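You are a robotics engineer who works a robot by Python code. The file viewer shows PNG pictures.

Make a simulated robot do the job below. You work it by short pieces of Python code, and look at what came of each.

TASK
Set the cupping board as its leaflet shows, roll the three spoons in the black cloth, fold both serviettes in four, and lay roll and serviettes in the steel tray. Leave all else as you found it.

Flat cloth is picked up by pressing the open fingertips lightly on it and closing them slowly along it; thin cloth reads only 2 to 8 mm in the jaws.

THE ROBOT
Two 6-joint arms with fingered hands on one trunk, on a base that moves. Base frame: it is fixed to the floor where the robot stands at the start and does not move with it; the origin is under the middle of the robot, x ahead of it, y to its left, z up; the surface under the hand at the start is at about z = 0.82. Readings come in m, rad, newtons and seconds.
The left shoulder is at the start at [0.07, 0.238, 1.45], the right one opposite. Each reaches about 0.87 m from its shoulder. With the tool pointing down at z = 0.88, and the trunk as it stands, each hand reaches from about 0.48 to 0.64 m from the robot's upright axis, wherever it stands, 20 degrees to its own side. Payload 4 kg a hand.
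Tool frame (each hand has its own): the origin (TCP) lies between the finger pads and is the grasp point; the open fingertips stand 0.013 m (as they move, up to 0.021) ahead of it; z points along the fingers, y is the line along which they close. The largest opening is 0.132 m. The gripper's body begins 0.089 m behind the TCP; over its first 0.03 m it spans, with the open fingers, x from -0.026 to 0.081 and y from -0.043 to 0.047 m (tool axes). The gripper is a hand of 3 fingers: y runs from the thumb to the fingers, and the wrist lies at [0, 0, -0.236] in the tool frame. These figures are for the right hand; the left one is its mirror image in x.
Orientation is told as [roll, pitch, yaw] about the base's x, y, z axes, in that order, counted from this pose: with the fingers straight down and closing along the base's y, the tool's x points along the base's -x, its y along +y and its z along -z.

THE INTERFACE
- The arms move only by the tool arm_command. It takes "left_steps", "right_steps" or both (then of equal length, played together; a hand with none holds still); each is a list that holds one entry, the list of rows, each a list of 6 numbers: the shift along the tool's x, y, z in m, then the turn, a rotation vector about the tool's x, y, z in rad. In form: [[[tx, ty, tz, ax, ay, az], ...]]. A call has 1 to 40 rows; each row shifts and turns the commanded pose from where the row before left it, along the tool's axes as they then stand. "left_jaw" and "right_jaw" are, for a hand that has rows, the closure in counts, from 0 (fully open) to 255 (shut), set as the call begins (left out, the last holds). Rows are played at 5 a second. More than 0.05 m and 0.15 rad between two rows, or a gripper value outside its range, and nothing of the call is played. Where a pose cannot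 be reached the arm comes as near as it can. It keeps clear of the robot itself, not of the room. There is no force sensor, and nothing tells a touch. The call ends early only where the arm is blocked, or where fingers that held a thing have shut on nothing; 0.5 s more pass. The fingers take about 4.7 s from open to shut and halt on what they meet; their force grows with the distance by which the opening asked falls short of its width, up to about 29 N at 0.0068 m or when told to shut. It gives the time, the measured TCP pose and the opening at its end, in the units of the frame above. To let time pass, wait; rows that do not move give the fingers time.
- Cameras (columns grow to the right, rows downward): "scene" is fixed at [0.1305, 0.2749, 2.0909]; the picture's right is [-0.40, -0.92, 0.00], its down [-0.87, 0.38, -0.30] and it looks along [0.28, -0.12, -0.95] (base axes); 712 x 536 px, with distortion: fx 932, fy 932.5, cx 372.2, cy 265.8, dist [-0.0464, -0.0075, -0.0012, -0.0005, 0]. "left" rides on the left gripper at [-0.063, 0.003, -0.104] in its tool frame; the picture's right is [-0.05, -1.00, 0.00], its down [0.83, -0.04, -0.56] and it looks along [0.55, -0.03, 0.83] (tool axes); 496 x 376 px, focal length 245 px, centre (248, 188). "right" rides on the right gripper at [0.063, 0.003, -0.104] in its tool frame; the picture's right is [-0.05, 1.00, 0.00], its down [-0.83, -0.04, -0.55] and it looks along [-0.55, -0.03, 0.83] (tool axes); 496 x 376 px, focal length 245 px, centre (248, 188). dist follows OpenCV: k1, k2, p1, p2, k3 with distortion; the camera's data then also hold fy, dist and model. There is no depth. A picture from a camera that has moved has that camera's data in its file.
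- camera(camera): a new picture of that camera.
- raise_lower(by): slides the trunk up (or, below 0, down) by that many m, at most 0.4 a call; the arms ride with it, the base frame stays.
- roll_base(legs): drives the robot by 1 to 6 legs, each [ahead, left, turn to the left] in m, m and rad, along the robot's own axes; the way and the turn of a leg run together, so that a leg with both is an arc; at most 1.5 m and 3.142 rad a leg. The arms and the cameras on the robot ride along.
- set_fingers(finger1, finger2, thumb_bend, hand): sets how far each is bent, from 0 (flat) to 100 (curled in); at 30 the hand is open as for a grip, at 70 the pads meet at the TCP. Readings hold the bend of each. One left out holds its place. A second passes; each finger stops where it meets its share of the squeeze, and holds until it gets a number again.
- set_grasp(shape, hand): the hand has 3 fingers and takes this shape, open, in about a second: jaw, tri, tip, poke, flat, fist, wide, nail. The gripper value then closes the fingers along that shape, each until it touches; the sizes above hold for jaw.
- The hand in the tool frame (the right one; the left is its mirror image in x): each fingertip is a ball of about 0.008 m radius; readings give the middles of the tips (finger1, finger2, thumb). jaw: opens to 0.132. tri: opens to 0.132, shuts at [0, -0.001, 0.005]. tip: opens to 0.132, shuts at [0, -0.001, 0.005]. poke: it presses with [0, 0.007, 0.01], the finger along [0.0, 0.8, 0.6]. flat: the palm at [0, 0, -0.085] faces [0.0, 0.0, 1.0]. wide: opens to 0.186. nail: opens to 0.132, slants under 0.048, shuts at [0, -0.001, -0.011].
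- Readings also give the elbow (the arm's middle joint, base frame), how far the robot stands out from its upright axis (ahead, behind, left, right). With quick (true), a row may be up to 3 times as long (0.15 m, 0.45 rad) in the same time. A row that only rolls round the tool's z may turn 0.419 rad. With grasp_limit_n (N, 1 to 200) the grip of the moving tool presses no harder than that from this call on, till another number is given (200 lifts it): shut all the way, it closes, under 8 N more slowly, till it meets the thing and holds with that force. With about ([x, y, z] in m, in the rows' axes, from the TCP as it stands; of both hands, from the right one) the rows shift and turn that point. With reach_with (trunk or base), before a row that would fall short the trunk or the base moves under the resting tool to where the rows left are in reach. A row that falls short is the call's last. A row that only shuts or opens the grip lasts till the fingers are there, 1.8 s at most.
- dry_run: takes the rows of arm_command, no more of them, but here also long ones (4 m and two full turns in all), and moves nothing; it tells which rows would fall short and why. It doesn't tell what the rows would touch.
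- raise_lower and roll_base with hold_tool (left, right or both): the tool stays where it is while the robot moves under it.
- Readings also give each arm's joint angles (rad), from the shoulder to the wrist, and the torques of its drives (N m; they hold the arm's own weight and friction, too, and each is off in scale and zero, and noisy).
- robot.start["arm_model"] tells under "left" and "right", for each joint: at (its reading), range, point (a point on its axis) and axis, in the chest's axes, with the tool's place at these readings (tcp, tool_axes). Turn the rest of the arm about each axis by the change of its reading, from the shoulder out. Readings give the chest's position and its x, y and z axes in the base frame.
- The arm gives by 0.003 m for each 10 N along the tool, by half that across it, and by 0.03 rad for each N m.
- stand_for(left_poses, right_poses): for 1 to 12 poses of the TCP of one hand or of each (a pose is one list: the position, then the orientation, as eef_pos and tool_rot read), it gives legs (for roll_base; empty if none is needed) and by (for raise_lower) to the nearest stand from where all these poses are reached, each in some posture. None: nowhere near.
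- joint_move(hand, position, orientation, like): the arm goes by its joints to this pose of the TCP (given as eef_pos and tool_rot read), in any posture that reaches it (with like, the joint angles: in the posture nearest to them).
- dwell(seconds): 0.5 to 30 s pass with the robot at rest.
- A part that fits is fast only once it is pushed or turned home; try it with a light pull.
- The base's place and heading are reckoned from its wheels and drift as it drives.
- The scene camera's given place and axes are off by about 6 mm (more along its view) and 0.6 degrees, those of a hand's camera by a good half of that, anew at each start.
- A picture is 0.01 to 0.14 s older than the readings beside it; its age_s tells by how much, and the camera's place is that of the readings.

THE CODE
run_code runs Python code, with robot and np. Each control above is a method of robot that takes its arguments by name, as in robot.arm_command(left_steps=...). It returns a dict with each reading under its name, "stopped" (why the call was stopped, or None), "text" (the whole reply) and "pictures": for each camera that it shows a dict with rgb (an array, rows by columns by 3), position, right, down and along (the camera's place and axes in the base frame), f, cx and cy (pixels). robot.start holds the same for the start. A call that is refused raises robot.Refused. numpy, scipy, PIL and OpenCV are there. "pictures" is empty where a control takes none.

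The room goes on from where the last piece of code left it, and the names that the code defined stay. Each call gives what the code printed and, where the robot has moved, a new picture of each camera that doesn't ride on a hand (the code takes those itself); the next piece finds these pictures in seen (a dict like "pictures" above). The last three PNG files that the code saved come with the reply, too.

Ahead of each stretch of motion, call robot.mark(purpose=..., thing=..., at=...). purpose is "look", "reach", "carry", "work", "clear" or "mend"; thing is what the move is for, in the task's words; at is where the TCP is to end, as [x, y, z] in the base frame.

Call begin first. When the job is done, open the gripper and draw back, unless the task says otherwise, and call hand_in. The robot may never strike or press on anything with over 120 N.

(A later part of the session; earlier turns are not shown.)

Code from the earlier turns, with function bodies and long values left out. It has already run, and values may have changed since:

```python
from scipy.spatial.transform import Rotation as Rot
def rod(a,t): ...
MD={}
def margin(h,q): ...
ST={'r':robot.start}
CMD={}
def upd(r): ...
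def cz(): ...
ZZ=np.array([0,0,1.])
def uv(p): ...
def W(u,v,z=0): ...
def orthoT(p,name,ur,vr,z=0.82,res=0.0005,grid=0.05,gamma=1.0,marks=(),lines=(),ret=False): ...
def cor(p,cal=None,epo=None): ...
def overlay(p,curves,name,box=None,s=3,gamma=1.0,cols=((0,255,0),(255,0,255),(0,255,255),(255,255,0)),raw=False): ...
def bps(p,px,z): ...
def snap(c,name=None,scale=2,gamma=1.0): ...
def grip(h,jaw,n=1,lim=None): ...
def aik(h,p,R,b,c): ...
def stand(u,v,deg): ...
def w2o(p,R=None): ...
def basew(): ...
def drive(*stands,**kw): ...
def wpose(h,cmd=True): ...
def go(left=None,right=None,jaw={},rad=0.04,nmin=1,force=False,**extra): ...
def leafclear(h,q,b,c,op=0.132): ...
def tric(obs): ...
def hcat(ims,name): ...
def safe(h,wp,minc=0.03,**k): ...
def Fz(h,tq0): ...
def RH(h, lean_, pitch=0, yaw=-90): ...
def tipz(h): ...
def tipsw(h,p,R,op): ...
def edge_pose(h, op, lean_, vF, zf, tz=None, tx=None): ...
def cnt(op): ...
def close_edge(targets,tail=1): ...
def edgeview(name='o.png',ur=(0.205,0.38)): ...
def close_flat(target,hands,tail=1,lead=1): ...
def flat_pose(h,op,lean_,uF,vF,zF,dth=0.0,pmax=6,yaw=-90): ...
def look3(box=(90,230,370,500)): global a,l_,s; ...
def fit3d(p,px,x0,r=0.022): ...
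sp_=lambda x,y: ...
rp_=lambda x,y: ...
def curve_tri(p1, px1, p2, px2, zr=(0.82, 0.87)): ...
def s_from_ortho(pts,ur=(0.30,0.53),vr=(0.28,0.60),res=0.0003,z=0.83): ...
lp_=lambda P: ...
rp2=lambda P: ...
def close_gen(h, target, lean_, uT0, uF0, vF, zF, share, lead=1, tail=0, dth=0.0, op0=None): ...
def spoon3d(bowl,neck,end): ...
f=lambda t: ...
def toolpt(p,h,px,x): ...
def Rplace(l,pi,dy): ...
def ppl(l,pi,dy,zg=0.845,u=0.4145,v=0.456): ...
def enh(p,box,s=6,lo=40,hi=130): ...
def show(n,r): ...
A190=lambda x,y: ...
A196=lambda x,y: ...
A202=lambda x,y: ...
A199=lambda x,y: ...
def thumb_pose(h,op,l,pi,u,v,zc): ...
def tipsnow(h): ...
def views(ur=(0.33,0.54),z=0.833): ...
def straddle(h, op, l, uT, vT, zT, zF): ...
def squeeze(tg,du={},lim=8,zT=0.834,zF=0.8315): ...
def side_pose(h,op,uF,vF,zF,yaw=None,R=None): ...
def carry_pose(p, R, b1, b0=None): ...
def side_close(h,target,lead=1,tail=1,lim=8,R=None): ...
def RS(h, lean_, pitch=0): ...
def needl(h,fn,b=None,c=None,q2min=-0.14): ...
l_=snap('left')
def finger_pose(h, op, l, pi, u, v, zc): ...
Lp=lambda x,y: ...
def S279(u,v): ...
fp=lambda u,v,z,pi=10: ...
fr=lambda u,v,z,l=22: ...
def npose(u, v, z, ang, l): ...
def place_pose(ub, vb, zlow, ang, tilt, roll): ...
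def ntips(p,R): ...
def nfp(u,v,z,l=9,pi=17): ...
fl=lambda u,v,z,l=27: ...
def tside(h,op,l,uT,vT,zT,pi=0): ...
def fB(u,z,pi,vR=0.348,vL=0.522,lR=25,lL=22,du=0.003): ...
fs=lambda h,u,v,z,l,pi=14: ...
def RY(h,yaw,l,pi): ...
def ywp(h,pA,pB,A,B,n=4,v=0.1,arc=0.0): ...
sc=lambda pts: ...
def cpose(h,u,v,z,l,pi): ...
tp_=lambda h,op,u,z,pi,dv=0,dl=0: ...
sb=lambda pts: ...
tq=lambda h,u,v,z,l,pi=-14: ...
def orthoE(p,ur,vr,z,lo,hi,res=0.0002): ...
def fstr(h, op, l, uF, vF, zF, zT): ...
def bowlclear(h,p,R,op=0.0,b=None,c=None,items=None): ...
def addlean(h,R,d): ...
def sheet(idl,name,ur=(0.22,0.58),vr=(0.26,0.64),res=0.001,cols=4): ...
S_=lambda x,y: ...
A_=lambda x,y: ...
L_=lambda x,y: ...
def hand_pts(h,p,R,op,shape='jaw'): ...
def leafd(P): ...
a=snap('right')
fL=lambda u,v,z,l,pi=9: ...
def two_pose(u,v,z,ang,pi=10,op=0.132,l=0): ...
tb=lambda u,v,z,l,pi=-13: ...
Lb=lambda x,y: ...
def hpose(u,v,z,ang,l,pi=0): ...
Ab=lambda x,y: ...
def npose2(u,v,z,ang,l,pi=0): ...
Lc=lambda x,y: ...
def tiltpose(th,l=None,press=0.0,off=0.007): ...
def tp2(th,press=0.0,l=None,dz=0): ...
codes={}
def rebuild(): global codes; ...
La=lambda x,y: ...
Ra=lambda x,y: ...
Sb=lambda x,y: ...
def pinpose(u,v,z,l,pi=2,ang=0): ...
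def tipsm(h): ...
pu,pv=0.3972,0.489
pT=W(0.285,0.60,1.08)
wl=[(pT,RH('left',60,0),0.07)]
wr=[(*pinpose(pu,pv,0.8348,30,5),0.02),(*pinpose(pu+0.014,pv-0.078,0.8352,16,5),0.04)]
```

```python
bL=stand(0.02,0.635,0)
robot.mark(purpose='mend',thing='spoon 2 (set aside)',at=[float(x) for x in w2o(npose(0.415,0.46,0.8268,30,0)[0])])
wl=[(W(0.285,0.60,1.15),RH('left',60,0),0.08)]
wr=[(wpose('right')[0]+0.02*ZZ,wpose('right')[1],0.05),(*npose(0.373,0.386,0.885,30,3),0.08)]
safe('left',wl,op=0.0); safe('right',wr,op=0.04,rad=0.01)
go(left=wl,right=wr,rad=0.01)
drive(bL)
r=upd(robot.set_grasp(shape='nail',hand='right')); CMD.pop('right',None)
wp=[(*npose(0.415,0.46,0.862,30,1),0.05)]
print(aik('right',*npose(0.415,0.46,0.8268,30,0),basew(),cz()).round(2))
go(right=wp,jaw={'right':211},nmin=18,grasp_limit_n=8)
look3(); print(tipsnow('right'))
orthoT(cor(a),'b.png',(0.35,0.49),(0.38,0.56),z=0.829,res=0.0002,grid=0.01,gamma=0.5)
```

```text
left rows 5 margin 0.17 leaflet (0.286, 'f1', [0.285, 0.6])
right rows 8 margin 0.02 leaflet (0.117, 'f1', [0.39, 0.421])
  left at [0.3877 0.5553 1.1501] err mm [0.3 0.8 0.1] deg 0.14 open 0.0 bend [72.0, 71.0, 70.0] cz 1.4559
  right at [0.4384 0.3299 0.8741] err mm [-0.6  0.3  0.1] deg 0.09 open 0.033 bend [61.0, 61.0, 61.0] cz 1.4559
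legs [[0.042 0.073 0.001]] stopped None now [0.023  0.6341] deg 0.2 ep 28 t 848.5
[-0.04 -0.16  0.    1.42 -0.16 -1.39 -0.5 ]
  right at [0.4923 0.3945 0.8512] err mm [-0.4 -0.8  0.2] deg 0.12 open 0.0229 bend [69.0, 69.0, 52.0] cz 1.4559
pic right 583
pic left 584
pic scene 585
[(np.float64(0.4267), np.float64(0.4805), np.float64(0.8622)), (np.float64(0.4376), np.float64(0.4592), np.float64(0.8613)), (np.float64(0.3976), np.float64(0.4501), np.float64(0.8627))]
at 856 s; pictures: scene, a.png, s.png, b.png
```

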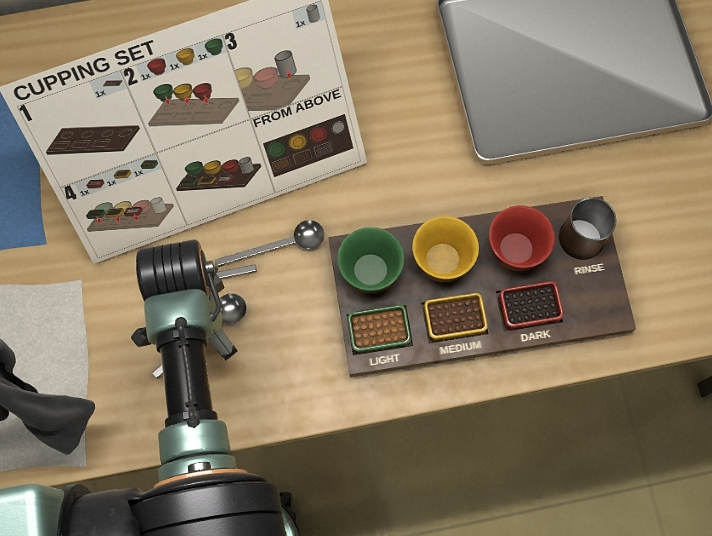

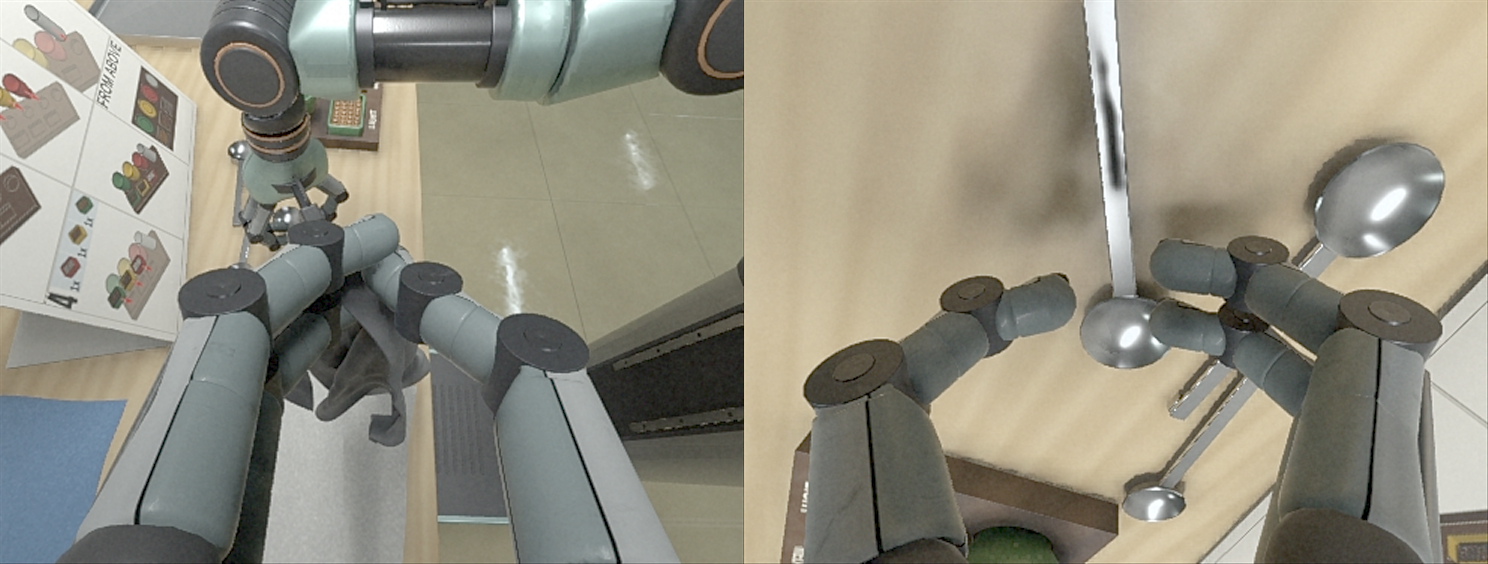

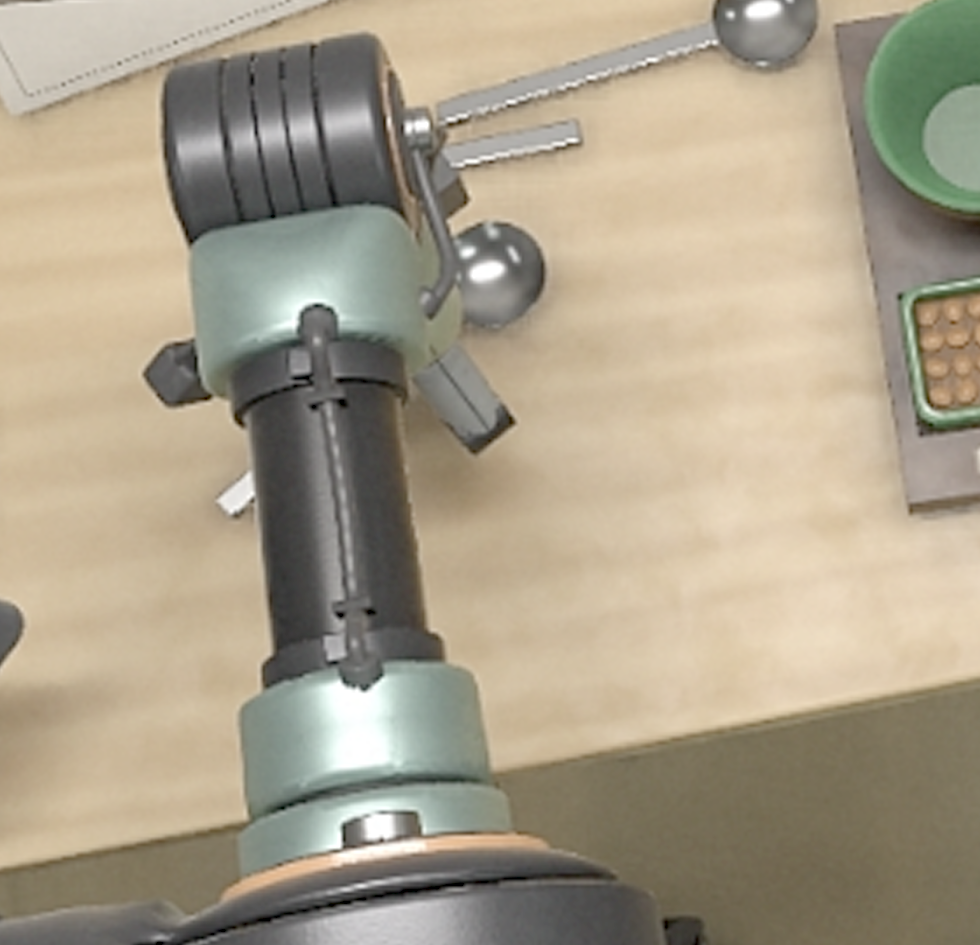

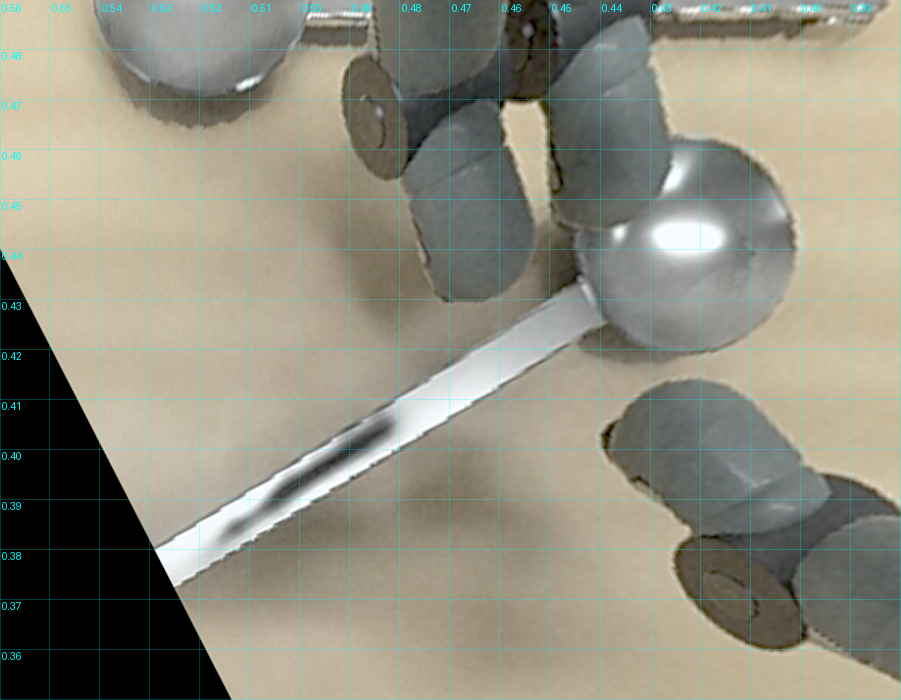

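```python
gS=(0.4157,0.4635)
go(right=[(*npose(*gS,0.84,31.8,0.5),0.07),(*npose(*gS,0.8270,31.8,0.3),0.025)],rad=0.005)
grip('right',255,1,lim=6)
a=snap('right'); overlay(a,[],'a.png',s=2,gamma=0.6)
```

```text
right at [0.4938 0.3988 0.8168] err mm [-0.2  0.2  0.8] deg 0.30 open 0.0231 bend [69.0, 69.0, 52.0] cz 1.456
 grip right t 859.6 open 0.0075 bend [73.0, 73.0, 89.0] tips [[0.0123, 0.0099, -0.0116], [-0.0125, 0.011, -0.0115], [-0.0002, -0.0134, -0.0126]] None
pic right 586
at 860 s; pictures: scene, a.png
```

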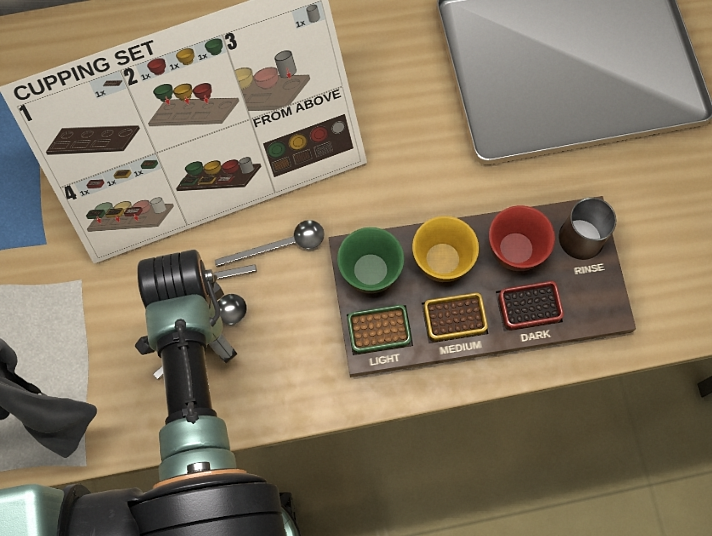

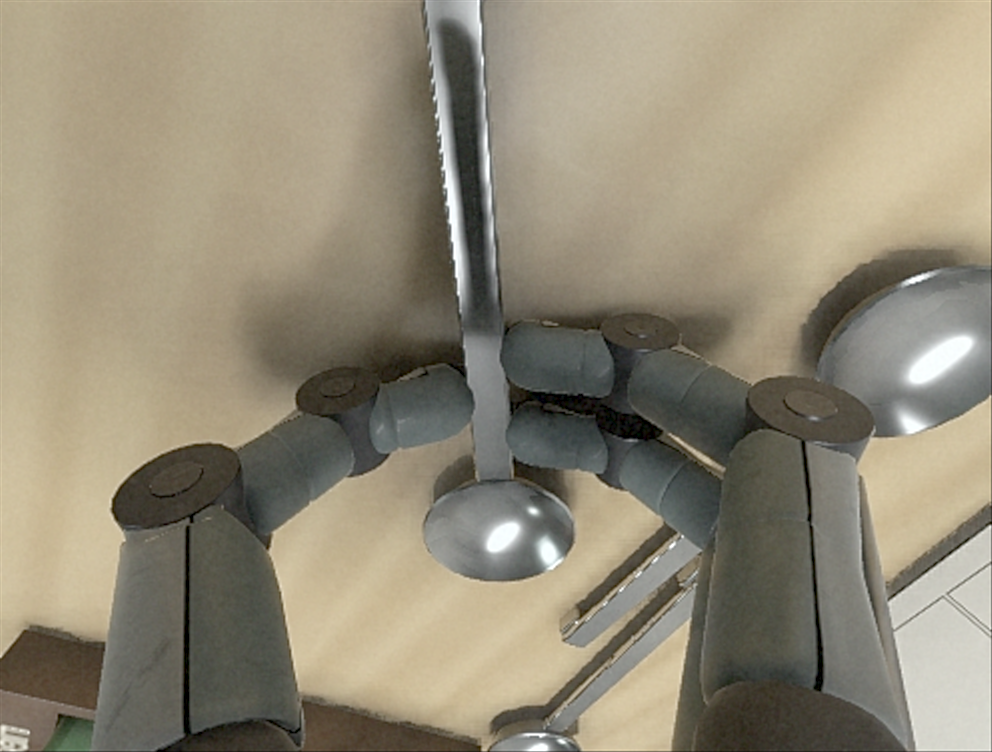

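```python
wp=[(*npose(0.417,0.461,0.8315,31.8,0.3),0.03),(*npose(0.432,0.375,0.8315,12,0.3),0.09),(*npose(0.459,0.358,0.831,0,0.3),0.06),(*npose(0.461,0.358,0.8278,0,0.3),0.025)]
robot.mark(purpose='mend',thing='spoon 2 (set aside)',at=[float(x) for x in w2o(wp[-1][0])])
go(right=wp,rad=0.012)
a=snap('right'); i1=overlay(a,[],None,s=1.5,gamma=0.6)
grip('right',211,1,lim=8)
a=snap('right'); s=snap('scene'); hcat([i1,overlay(a,[],None,s=1.5,gamma=0.6)],'a.png')
```

```text
right at [0.5205 0.2862 0.8174] err mm [-1.  -0.9  0.6] deg 0.31 open 0.0068 bend [73.0, 73.0, 89.0] cz 1.4559
pic right 587
 grip right t 863.5 open 0.0211 bend [69.0, 69.0, 52.0] tips [[0.0128, 0.0185, -0.0112], [-0.0121, 0.0182, -0.0114], [0.0002, -0.0211, -0.0112]] None
pic right 588
pic scene 589
at 864 s; pictures: scene, a.png
```

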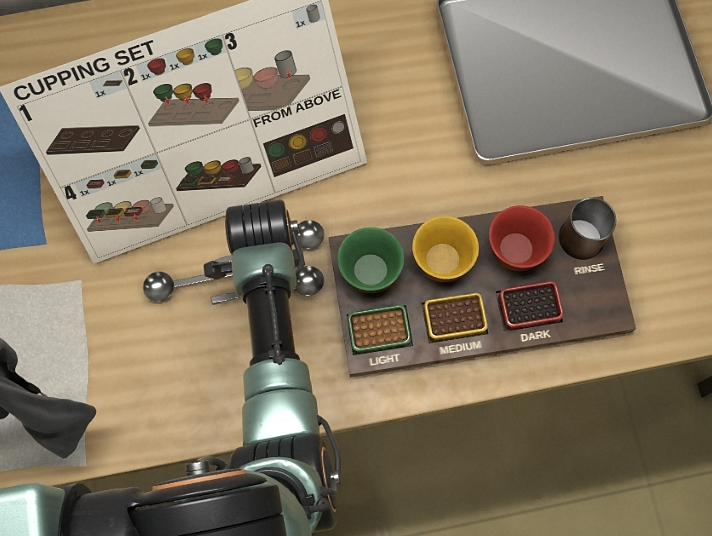

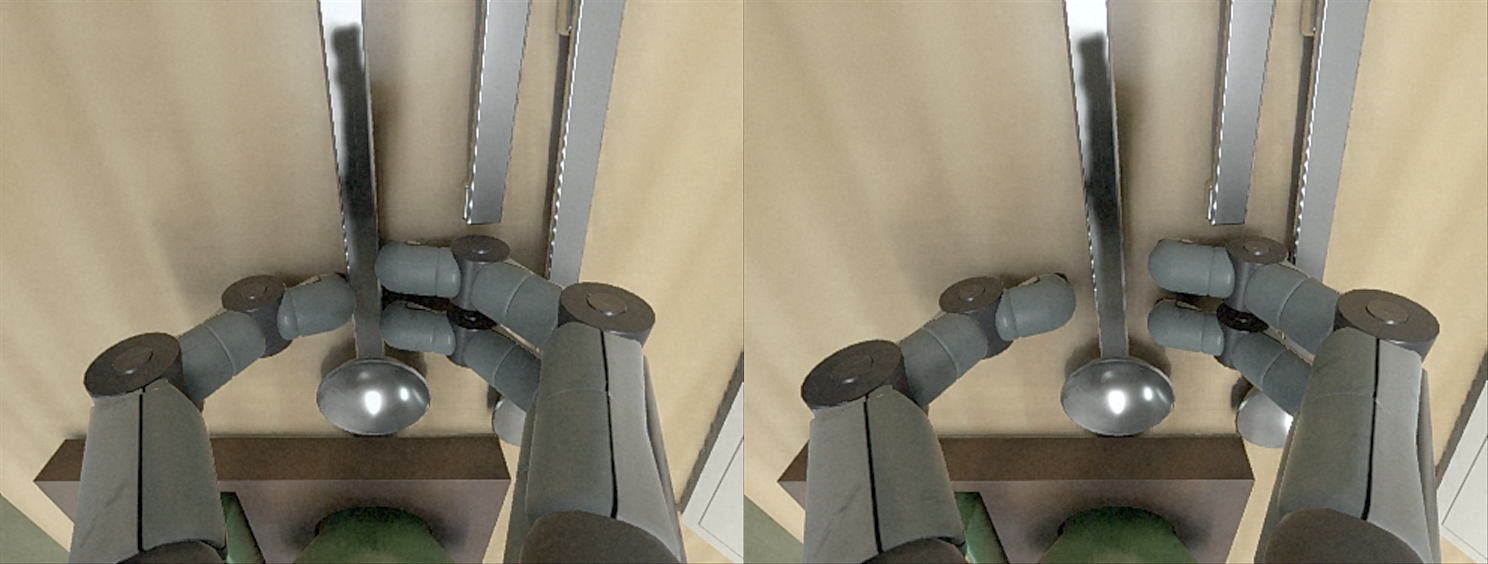

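```python
bC=stand(-0.02,0.43,0)
for P_,l in (((0.33,0.36,1.03),75),((0.33,0.50,0.98),75),((0.33,0.50,0.98),60),((0.33,0.50,0.90),60),((0.33,0.45,1.08),85)):
    q=aik('right',W(*P_),RH('right',l,0),bC,cz()); print(P_,l,q.round(2),margin('right',q).round(2))
q=aik('left',W(0.33,0.53,1.15),RH('left',50,0),bC,cz()); print(q.round(2),margin('left',q).round(2))
print(MD['right']['rg'])
```

```text
(0.33, 0.36, 1.03) 75 [-0.2   0.2   0.    1.7   1.51 -1.53 -0.06] [0.95 0.37 0.81 1.36 0.48 2.94]
(0.33, 0.5, 0.98) 75 [-0.16 -0.21  0.    1.49  1.1  -1.5  -0.22] [ 0.99 -0.04  1.02  1.76  0.51  2.78]
(0.33, 0.5, 0.98) 60 [-0.21 -0.34  0.    1.69  0.71 -1.56 -0.1 ] [ 0.95 -0.16  0.82  2.15  0.44  2.9 ]
(0.33, 0.5, 0.9) 60 [-0.13 -0.25  0.    1.37  0.82 -1.37 -0.26] [ 1.02 -0.08  1.14  2.05  0.64  2.74]
(0.33, 0.45, 1.08) 85 [-0.2  -0.08  0.    1.75  1.41 -1.58 -0.03] [0.95 0.1  0.76 1.45 0.42 2.98]
[-0.08  0.32  0.    2.27  1.24 -1.78  0.6 ] [1.08 0.49 0.24 1.62 0.23 2.4 ]
[[-1.1519  2.9671]
 [-0.175   2.5656]
 [ 0.      0.    ]
 [ 0.0349  2.5133]
 [-2.8623  2.8623]
 [-2.0071  2.0071]
 [-3.002   3.002 ]]
at 864 s; pictures: none, as the robot has not moved
```

```python
robot.mark(purpose='mend',thing='black cloth (take a corner to spread it again)',at=[float(x) for x in w2o(W(0.33,0.31,1.05))])
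wr=[(*npose(0.459,0.358,0.85,0,1),0.06),(W(0.385,0.44,1.0),RH('right',40,0),0.16)]
safe('right',wr,op=0.03,rad=0.015)
go(right=wr,rad=0.015)
r=upd(robot.set_grasp(shape='jaw',hand='right')); CMD.pop('right',None)
drive(bC)
wl=[(W(0.33,0.46,1.16),RH('left',55,0),0.08)]; wr=[(W(0.33,0.31,1.04),RH('right',75,0),0.12)]
safe('left',wl,op=0.0); safe('right',wr)
go(left=wl,right=wr,jaw={'right':cnt(0.06)},nmin=12)
look3()
```

```text
right rows 9 margin 0.27 leaflet (0.06, 'f1', [0.46, 0.358])
  right at [0.4597 0.3797 1.0003] err mm [-0.2 -0.6  0.3] deg 0.24 open 0.0216 bend [69.0, 69.0, 52.0] cz 1.4559
legs [[-0.043 -0.204 -0.003]] stopped None now [-0.0267  0.4321] deg -0.1 ep 29 t 869.0
left rows 4 margin 0.04 leaflet (0.295, 'f1', [0.33, 0.46])
right rows 7 margin 0.44 leaflet (0.234, 'f1', [0.34, 0.239])
  left at [0.4088 0.4117 1.1594] err mm [-0.1  2.6 -0.6] deg 0.26 open 0.0 bend [72.0, 71.0, 70.0] cz 1.4559
  right at [0.385  0.2623 1.0401] err mm [0.6 1.2 0.1] deg 0.22 open 0.0594 bend [52.0, 52.0, 52.0] cz 1.4559
pic right 590
pic left 591
pic scene 592
at 874 s; pictures: scene, a.png, s.png
```

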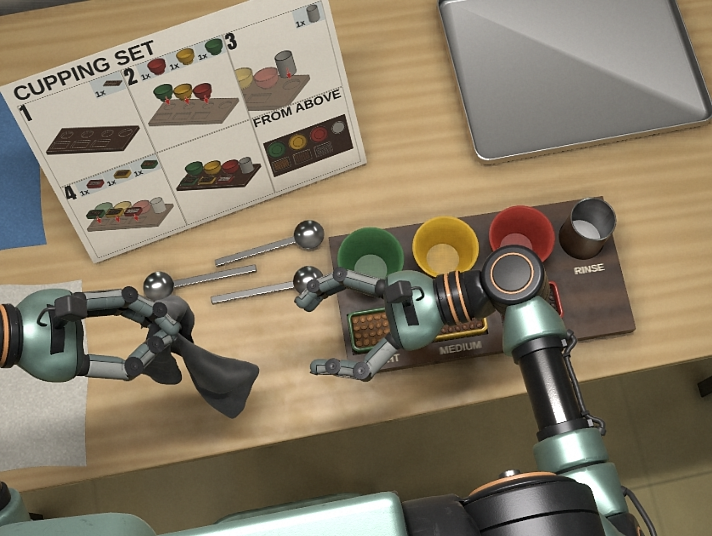

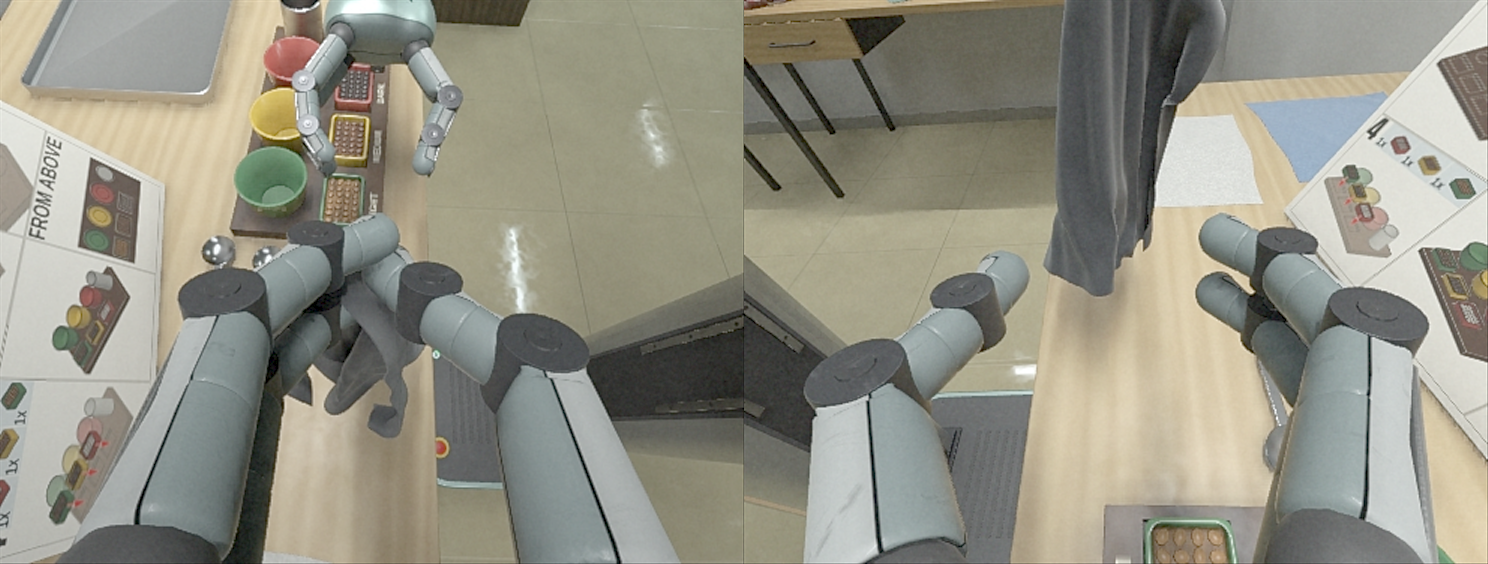

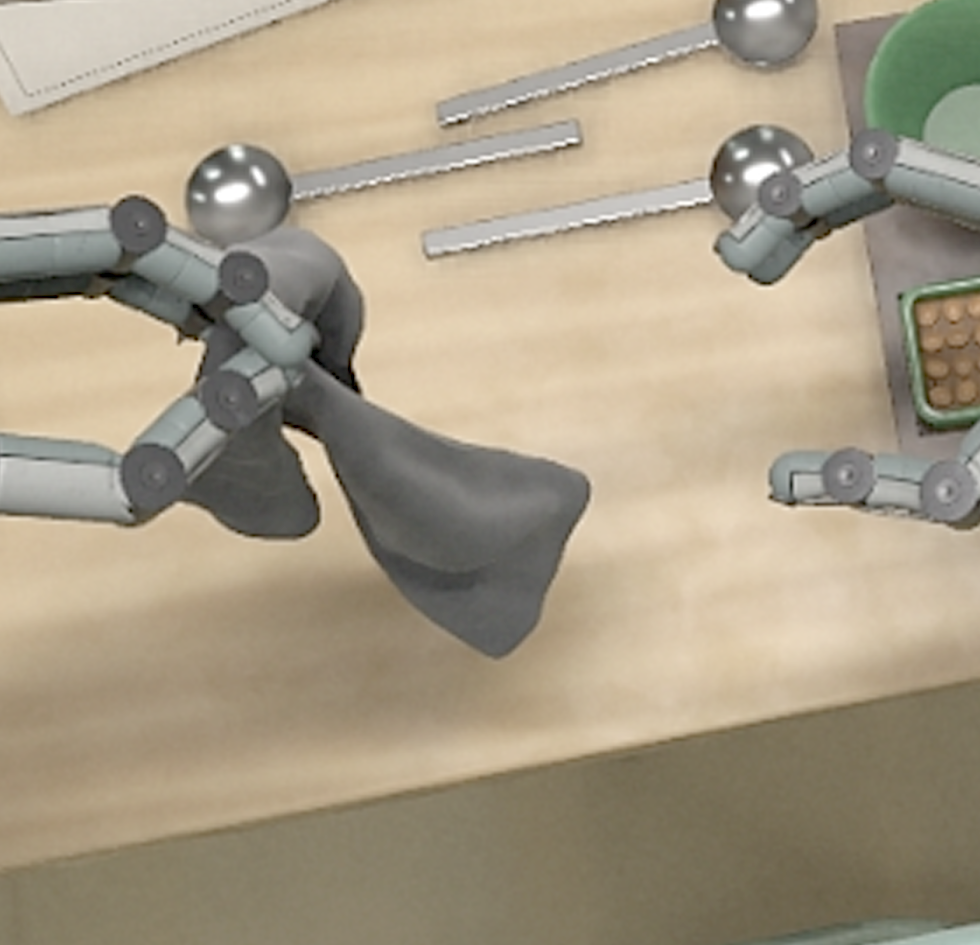

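```python
overlay(a,[],'b.png',box=(180,0,340,210),s=5,gamma=0.45)
overlay(l_,[],'c.png',box=(170,160,300,300),s=7.5,gamma=0.45)
overlay(s,[],'d.png',box=(130,285,270,425),s=7.5,gamma=0.5)
print(ST['r']['left_fingertips'],tipsm('left'))
```

```text
[[-0.0113, 0.003, 0.0044], [0.0118, 0.0036, 0.0071], [-0.0004, -0.003, 0.0037]] [(0.3325, 0.4525, 1.1662), (0.3331, 0.4635, 1.1457), (0.3265, 0.4593, 1.1576)]
at 874 s; pictures: b.png, c.png, d.png
```

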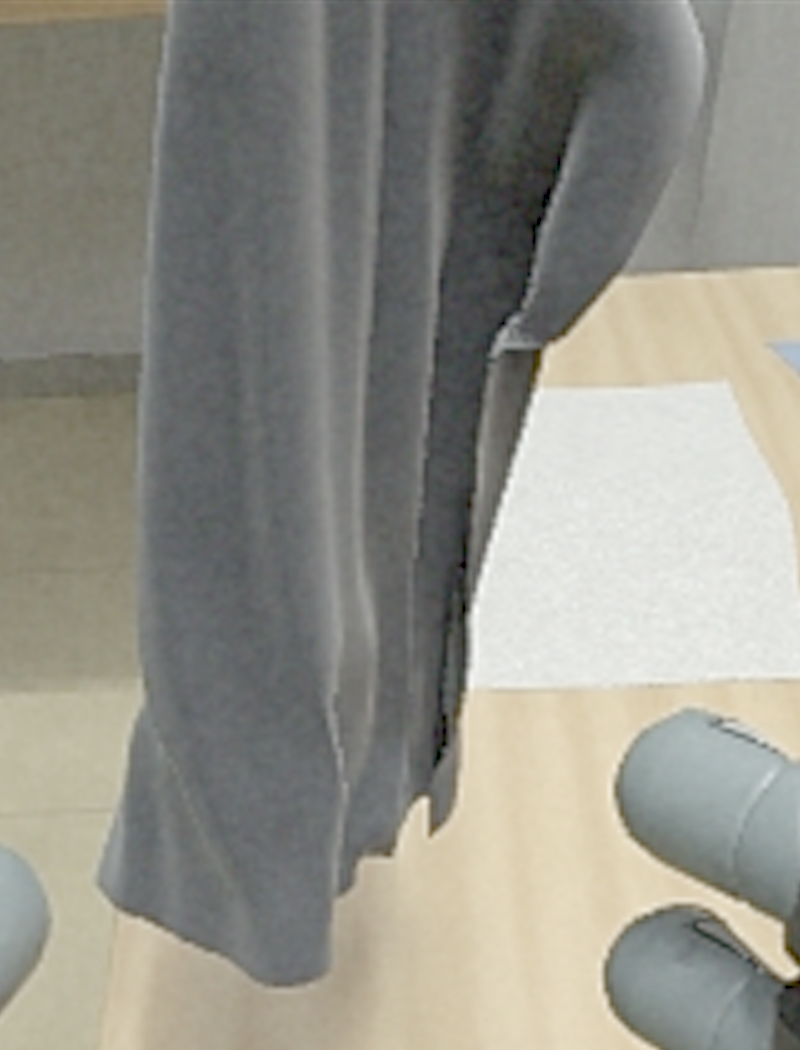

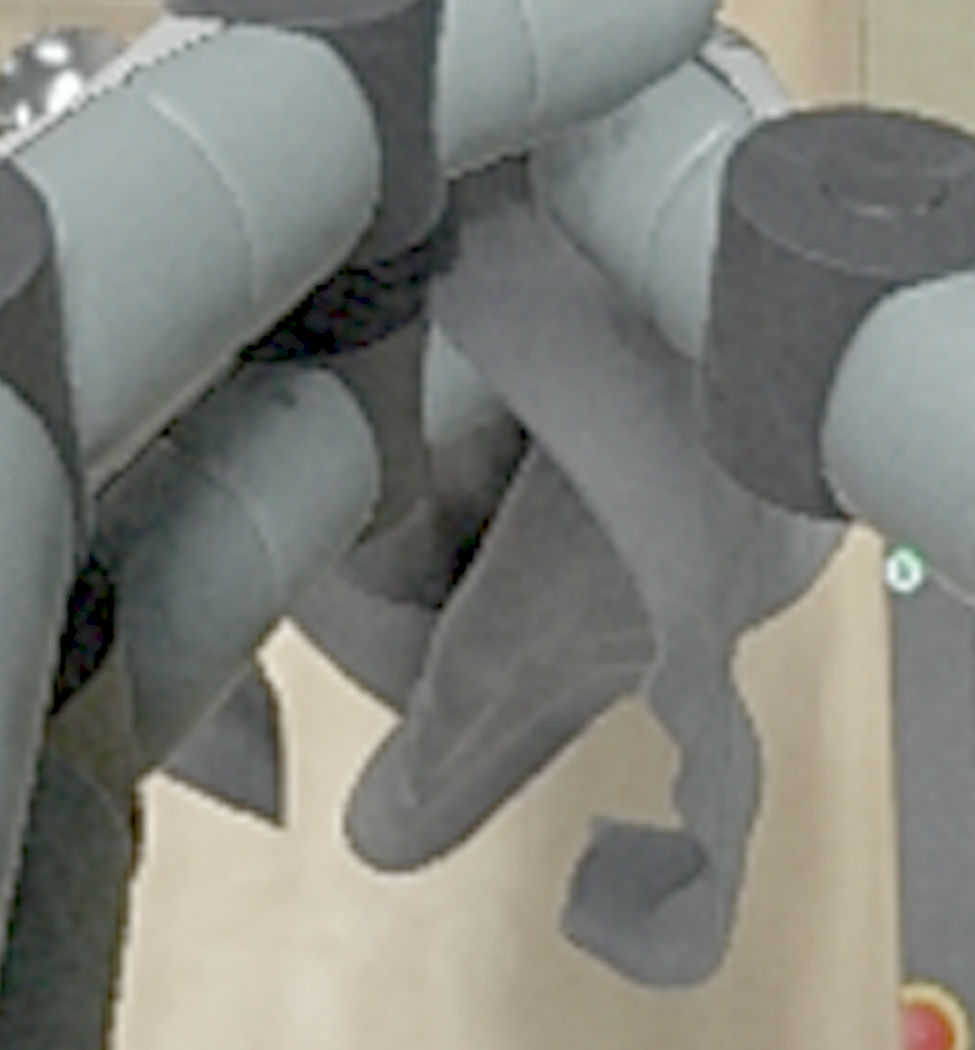

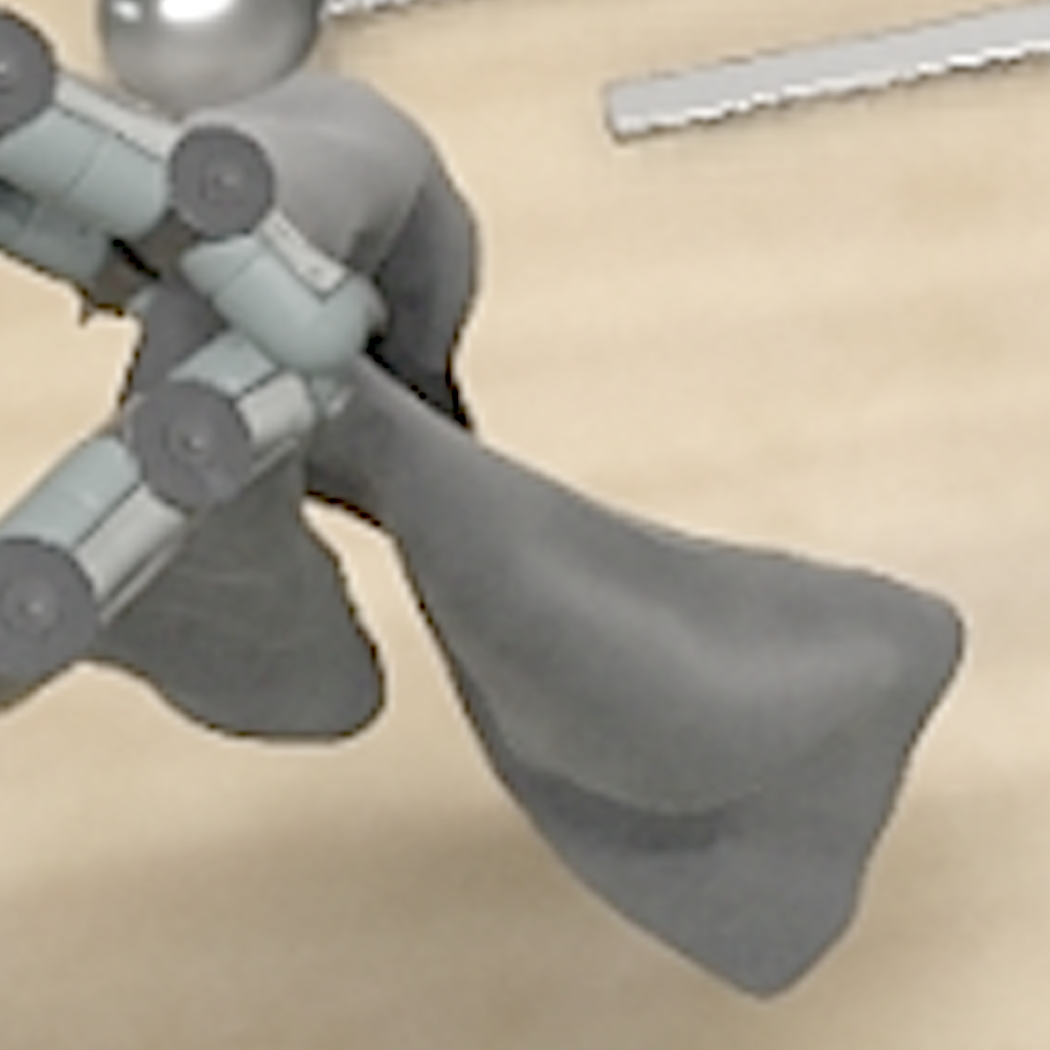

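```python
Rb_=lambda x,y:(a,180+x/5,y/5); Lc=lambda x,y:(l_,170+x/7.5,160+y/7.5); Sd=lambda x,y:(s,130+x/7.5,285+y/7.5)
for nm,o in dict(a=[Rb_(497,352),Lc(283,825)],b=[Rb_(430,835),Lc(283,825)],c=[Rb_(430,835),Lc(597,820)],d=[Rb_(497,352),Lc(597,820)],e=[Rb_(100,885),Sd(765,995)],f=[Rb_(290,985),Sd(960,625)],g=[Rb_(497,352),Sd(85,318)],h=[Lc(283,825),Sd(85,318)],i=[Rb_(700,70),Sd(330,78)]).items():
    show(nm,tric(o))
```

```text
a [0.3665 0.4975] 1.0161 [0.0002 0.0002]
b [0.3677 0.4903] 0.881 [0.0148 0.0148]
c [0.3362 0.4866] 0.8845 [0.0166 0.0166]
d [0.3456 0.4932] 1.0199 [0.0205 0.0205]
e [0.2709 0.431 ] 0.9248 [0.0006 0.0006]
f [0.3207 0.3871] 0.9402 [0.0033 0.0033]
g [0.3752 0.5111] 1.0122 [0.0073 0.0073]
h [0.3606 0.4992] 1.0814 [0.0025 0.0025]
i [0.3932 0.4583] 1.0759 [0.0012 0.0012]
at 874 s; pictures: none, as the robot has not moved
```

```python
for z in (1.04,1.02,1.0): print(z,uv(bps(l_,np.array([Lc(597,820)[1:]]),z)[0]).round(3),uv(bps(l_,np.array([Lc(680,985)[1:]]),z)[0]).round(3),uv(bps(s,np.array([Sd(90,655)[1:]]),z)[0]).round(3),uv(bps(s,np.array([Sd(370,730)[1:]]),z)[0]).round(3))
for c_ in (1.456,1.49):
  for v,l in ((0.49,35),(0.50,30),(0.48,42)):
    for z in (1.13,):
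        for yaw in (-90,-150,-210,-240,-30,30,60):
            q=aik('left',W(0.35,v,z),RH('left',l,0,yaw),basew(),c_); print(c_,v,l,z,yaw,q.round(2),margin('left',q).min().round(2))
```

```text
1.04 [0.326 0.497] [0.316 0.515] [0.322 0.512] [0.303 0.471]
1.02 [0.325 0.496] [0.314 0.515] [0.327 0.516] [0.307 0.474]
1.0 [0.324 0.495] [0.312 0.516] [0.332 0.52 ] [0.311 0.478]
1.456 0.49 35 1.13 -90 [ 0.05 -0.29  0.    2.22  0.41 -2.22  0.27] -0.21
1.456 0.49 35 1.13 -150 [ 0.05 -0.29  0.    2.22  0.41 -2.22 -0.78] -0.21
1.456 0.49 35 1.13 -210 [ 0.05 -0.29  0.    2.22  0.4  -2.22 -1.83] -0.21
1.456 0.49 35 1.13 -240 [ 0.05 -0.29  0.    2.22  0.41 -2.21 -2.35] -0.21
1.456 0.49 35 1.13 -30 [ 0.05 -0.29  0.    2.22  0.41 -2.22  1.32] -0.21
1.456 0.49 35 1.13 30 [ 0.05 -0.29  0.    2.22  0.41 -2.21  2.36] -0.21
1.456 0.49 35 1.13 60 [ 0.05 -0.29  0.    2.22  0.41 -2.21  2.89] -0.21
1.456 0.5 30 1.13 -90 [ 0.06 -0.35  0.    2.23  0.23 -2.27  0.18] -0.27
1.456 0.5 30 1.13 -150 [ 0.06 -0.35  0.    2.23  0.23 -2.27 -0.87] -0.27
1.456 0.5 30 1.13 -210 [ 0.06 -0.35  0.    2.23  0.23 -2.27 -1.92] -0.26
1.456 0.5 30 1.13 -240 [ 0.06 -0.35  0.    2.23  0.23 -2.27 -2.44] -0.26
1.456 0.5 30 1.13 -30 [ 0.06 -0.35  0.    2.23  0.24 -2.27  1.22] -0.27
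1.456 0.5 30 1.13 30 [ 0.06 -0.35  0.    2.23  0.24 -2.27  2.27] -0.26
1.456 0.5 30 1.13 60 [ 0.06 -0.35  0.    2.23  0.23 -2.27  2.79] -0.26
1.456 0.48 42 1.13 -90 [ 0.02 -0.2   0.    2.2   0.64 -2.11  0.37] -0.1
1.456 0.48 42 1.13 -150 [ 0.02 -0.2   0.    2.2   0.64 -2.11 -0.68] -0.1
1.456 0.48 42 1.13 -210 [ 0.02 -0.2   0.    2.2   0.63 -2.11 -1.73] -0.1
1.456 0.48 42 1.13 -240 [ 0.02 -0.2   0.    2.2   0.64 -2.11 -2.25] -0.1
1.456 0.48 42 1.13 -30 [ 0.02 -0.2   0.    2.2   0.64 -2.11  1.42] -0.1
1.456 0.48 42 1.13 30 [ 0.02 -0.2   0.    2.2   0.64 -2.11  2.46] -0.1
1.456 0.48 42 1.13 60 [ 0.02 -0.2   0.    2.2   0.64 -2.11  2.99] -0.1
1.49 0.49 35 1.13 -90 [-0.01 -0.26  0.    2.16  0.41 -2.11  0.22] -0.11
1.49 0.49 35 1.13 -150 [-0.01 -0.26  0.    2.16  0.41 -2.11 -0.83] -0.11
1.49 0.49 35 1.13 -210 [-0.01 -0.26  0.    2.16  0.41 -2.11 -1.88] -0.1
1.49 0.49 35 1.13 -240 [-0.01 -0.26  0.    2.16  0.41 -2.11 -2.4 ] -0.1
1.49 0.49 35 1.13 -30 [-0.01 -0.26  0.    2.16  0.41 -2.11  1.27] -0.1
1.49 0.49 35 1.13 30 [-0.01 -0.26  0.    2.16  0.41 -2.11  2.31] -0.1
1.49 0.49 35 1.13 60 [-0.01 -0.26  0.    2.16  0.41 -2.11  2.84] -0.1
1.49 0.5 30 1.13 -90 [ 0.   -0.32  0.    2.18  0.25 -2.17  0.14] -0.16
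1.49 0.5 30 1.13 -150 [ 0.   -0.32  0.    2.18  0.25 -2.16 -0.9 ] -0.16
1.49 0.5 30 1.13 -210 [ 0.   -0.32  0.    2.18  0.25 -2.16 -1.95] -0.16
1.49 0.5 30 1.13 -240 [ 0.   -0.32  0.    2.18  0.25 -2.16 -2.48] -0.15
1.49 0.5 30 1.13 -30 [ 0.   -0.32  0.    2.18  0.25 -2.16  1.19] -0.16
1.49 0.5 30 1.13 30 [ 0.   -0.32  0.    2.18  0.25 -2.16  2.24] -0.15
1.49 0.5 30 1.13 60 [ 0.   -0.32  0.    2.18  0.25 -2.16  2.76] -0.15
1.49 0.48 42 1.13 -90 [-0.04 -0.18  0.    2.13  0.62 -2.02  0.29] -0.01
1.49 0.48 42 1.13 -150 [-0.04 -0.18  0.    2.13  0.62 -2.02 -0.75] -0.01
1.49 0.48 42 1.13 -210 [-0.04 -0.18  0.    2.13  0.62 -2.01 -1.8 ] -0.01
1.49 0.48 42 1.13 -240 [-0.04 -0.18  0.    2.13  0.62 -2.01 -2.32] -0.01
1.49 0.48 42 1.13 -30 [-0.04 -0.18  0.    2.13  0.63 -2.02  1.34] -0.01
1.49 0.48 42 1.13 30 [-0.04 -0.18  0.    2.13  0.63 -2.01  2.39] -0.01
1.49 0.48 42 1.13 60 [-0.04 -0.18  0.    2.13  0.62 -2.01  2.91] -0.01
at 874 s; pictures: none, as the robot has not moved
```

```python
a0,l0,s0=a,l_,s
def RZ(h,lean,az,roll=0):
    # hand leaning inward by lean, then turned about the vertical by az (CCW), rolled about its own z
    return rod(ZZ,np.radians(az))@RH(h,lean,0)@Rot.from_rotvec([0,0,np.radians(roll)]).as_matrix()
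for P_,l,az in (((0.41,0.375,1.07),85,28),((0.37,0.45,1.03),85,40),((0.37,0.45,1.03),80,25),((0.37,0.47,1.03),85,25)):
    q=aik('right',W(*P_),RZ('right',l,az),basew(),cz()); print(P_,l,az,None if q is None else (q.round(2),margin('right',q).round(2),leafclear('right',q,basew(),cz(),0.06)))
wr=[(W(0.41,0.375,1.07),RZ('right',85,28),0.1)]
safe('right',wr,op=0.06)
go(right=wr,jaw={'right':cnt(0.04)})
look3(); overlay(a,[],'b.png',box=(120,0,380,280),s=3.8,gamma=0.45)
```

```text
(0.41, 0.375, 1.07) 85 28 (array([ 0.48,  0.05,  0.  ,  0.87,  1.39, -2.06, -0.3 ]), array([ 1.64,  0.22,  0.83,  1.47, -0.05,  2.7 ]), (0.168, 'wrist'))
(0.37, 0.45, 1.03) 85 40 (array([ 0.62, -0.12,  0.  ,  0.48,  1.09, -2.04, -0.57]), array([ 1.78,  0.05,  0.45,  1.77, -0.03,  2.43]), (0.131, 'wrist'))
(0.37, 0.45, 1.03) 80 25 (array([ 0.29, -0.09,  0.  ,  1.08,  1.22, -1.92, -0.27]), array([1.45, 0.08, 1.05, 1.64, 0.09, 2.73]), (0.187, 'f1'))
(0.37, 0.47, 1.03) 85 25 (array([ 0.33, -0.12,  0.  ,  0.96,  1.26, -1.9 , -0.33]), array([1.48, 0.06, 0.92, 1.6 , 0.11, 2.67]), (0.178, 'wrist'))
right rows 7 margin -0.05 leaflet (0.168, 'wrist', [0.41, 0.375])
Traceback (most recent call last):
  File "code428", line 8, in <module>
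    safe('right',wr,op=0.06)
    ~~~~^^^^^^^^^^^^^^^^^^^^
  File "code90", line 21, in safe
    print(h,'rows',len(seq),'margin %.2f'%mg,'leaflet',min(cl)); assert min(cl)[0]>=minc and mg>0
                                                                        ^^^^^^^^^^^^^^^^^^^^^^^^^
AssertionError
at 874 s; pictures: none, as the robot has not moved
```

```python
wr=[(W(0.40,0.39,1.06),RZ('right',86,22),0.1)]
safe('right',wr,op=0.06)
go(right=wr,jaw={'right':cnt(0.04)})
look3(); overlay(a,[],'b.png',box=(120,0,380,280),s=3.8,gamma=0.45)
```

```text
right rows 7 margin 0.05 leaflet (0.184, 'f1', [0.4, 0.39])
  right at [0.4666 0.3307 1.0603] err mm [0.1 2.1 0.3] deg 0.19 open 0.0403 bend [58.0, 58.0, 58.0] cz 1.4559
pic right 593
pic left 594
pic scene 595
at 877 s; pictures: scene, a.png, s.png, b.png
```

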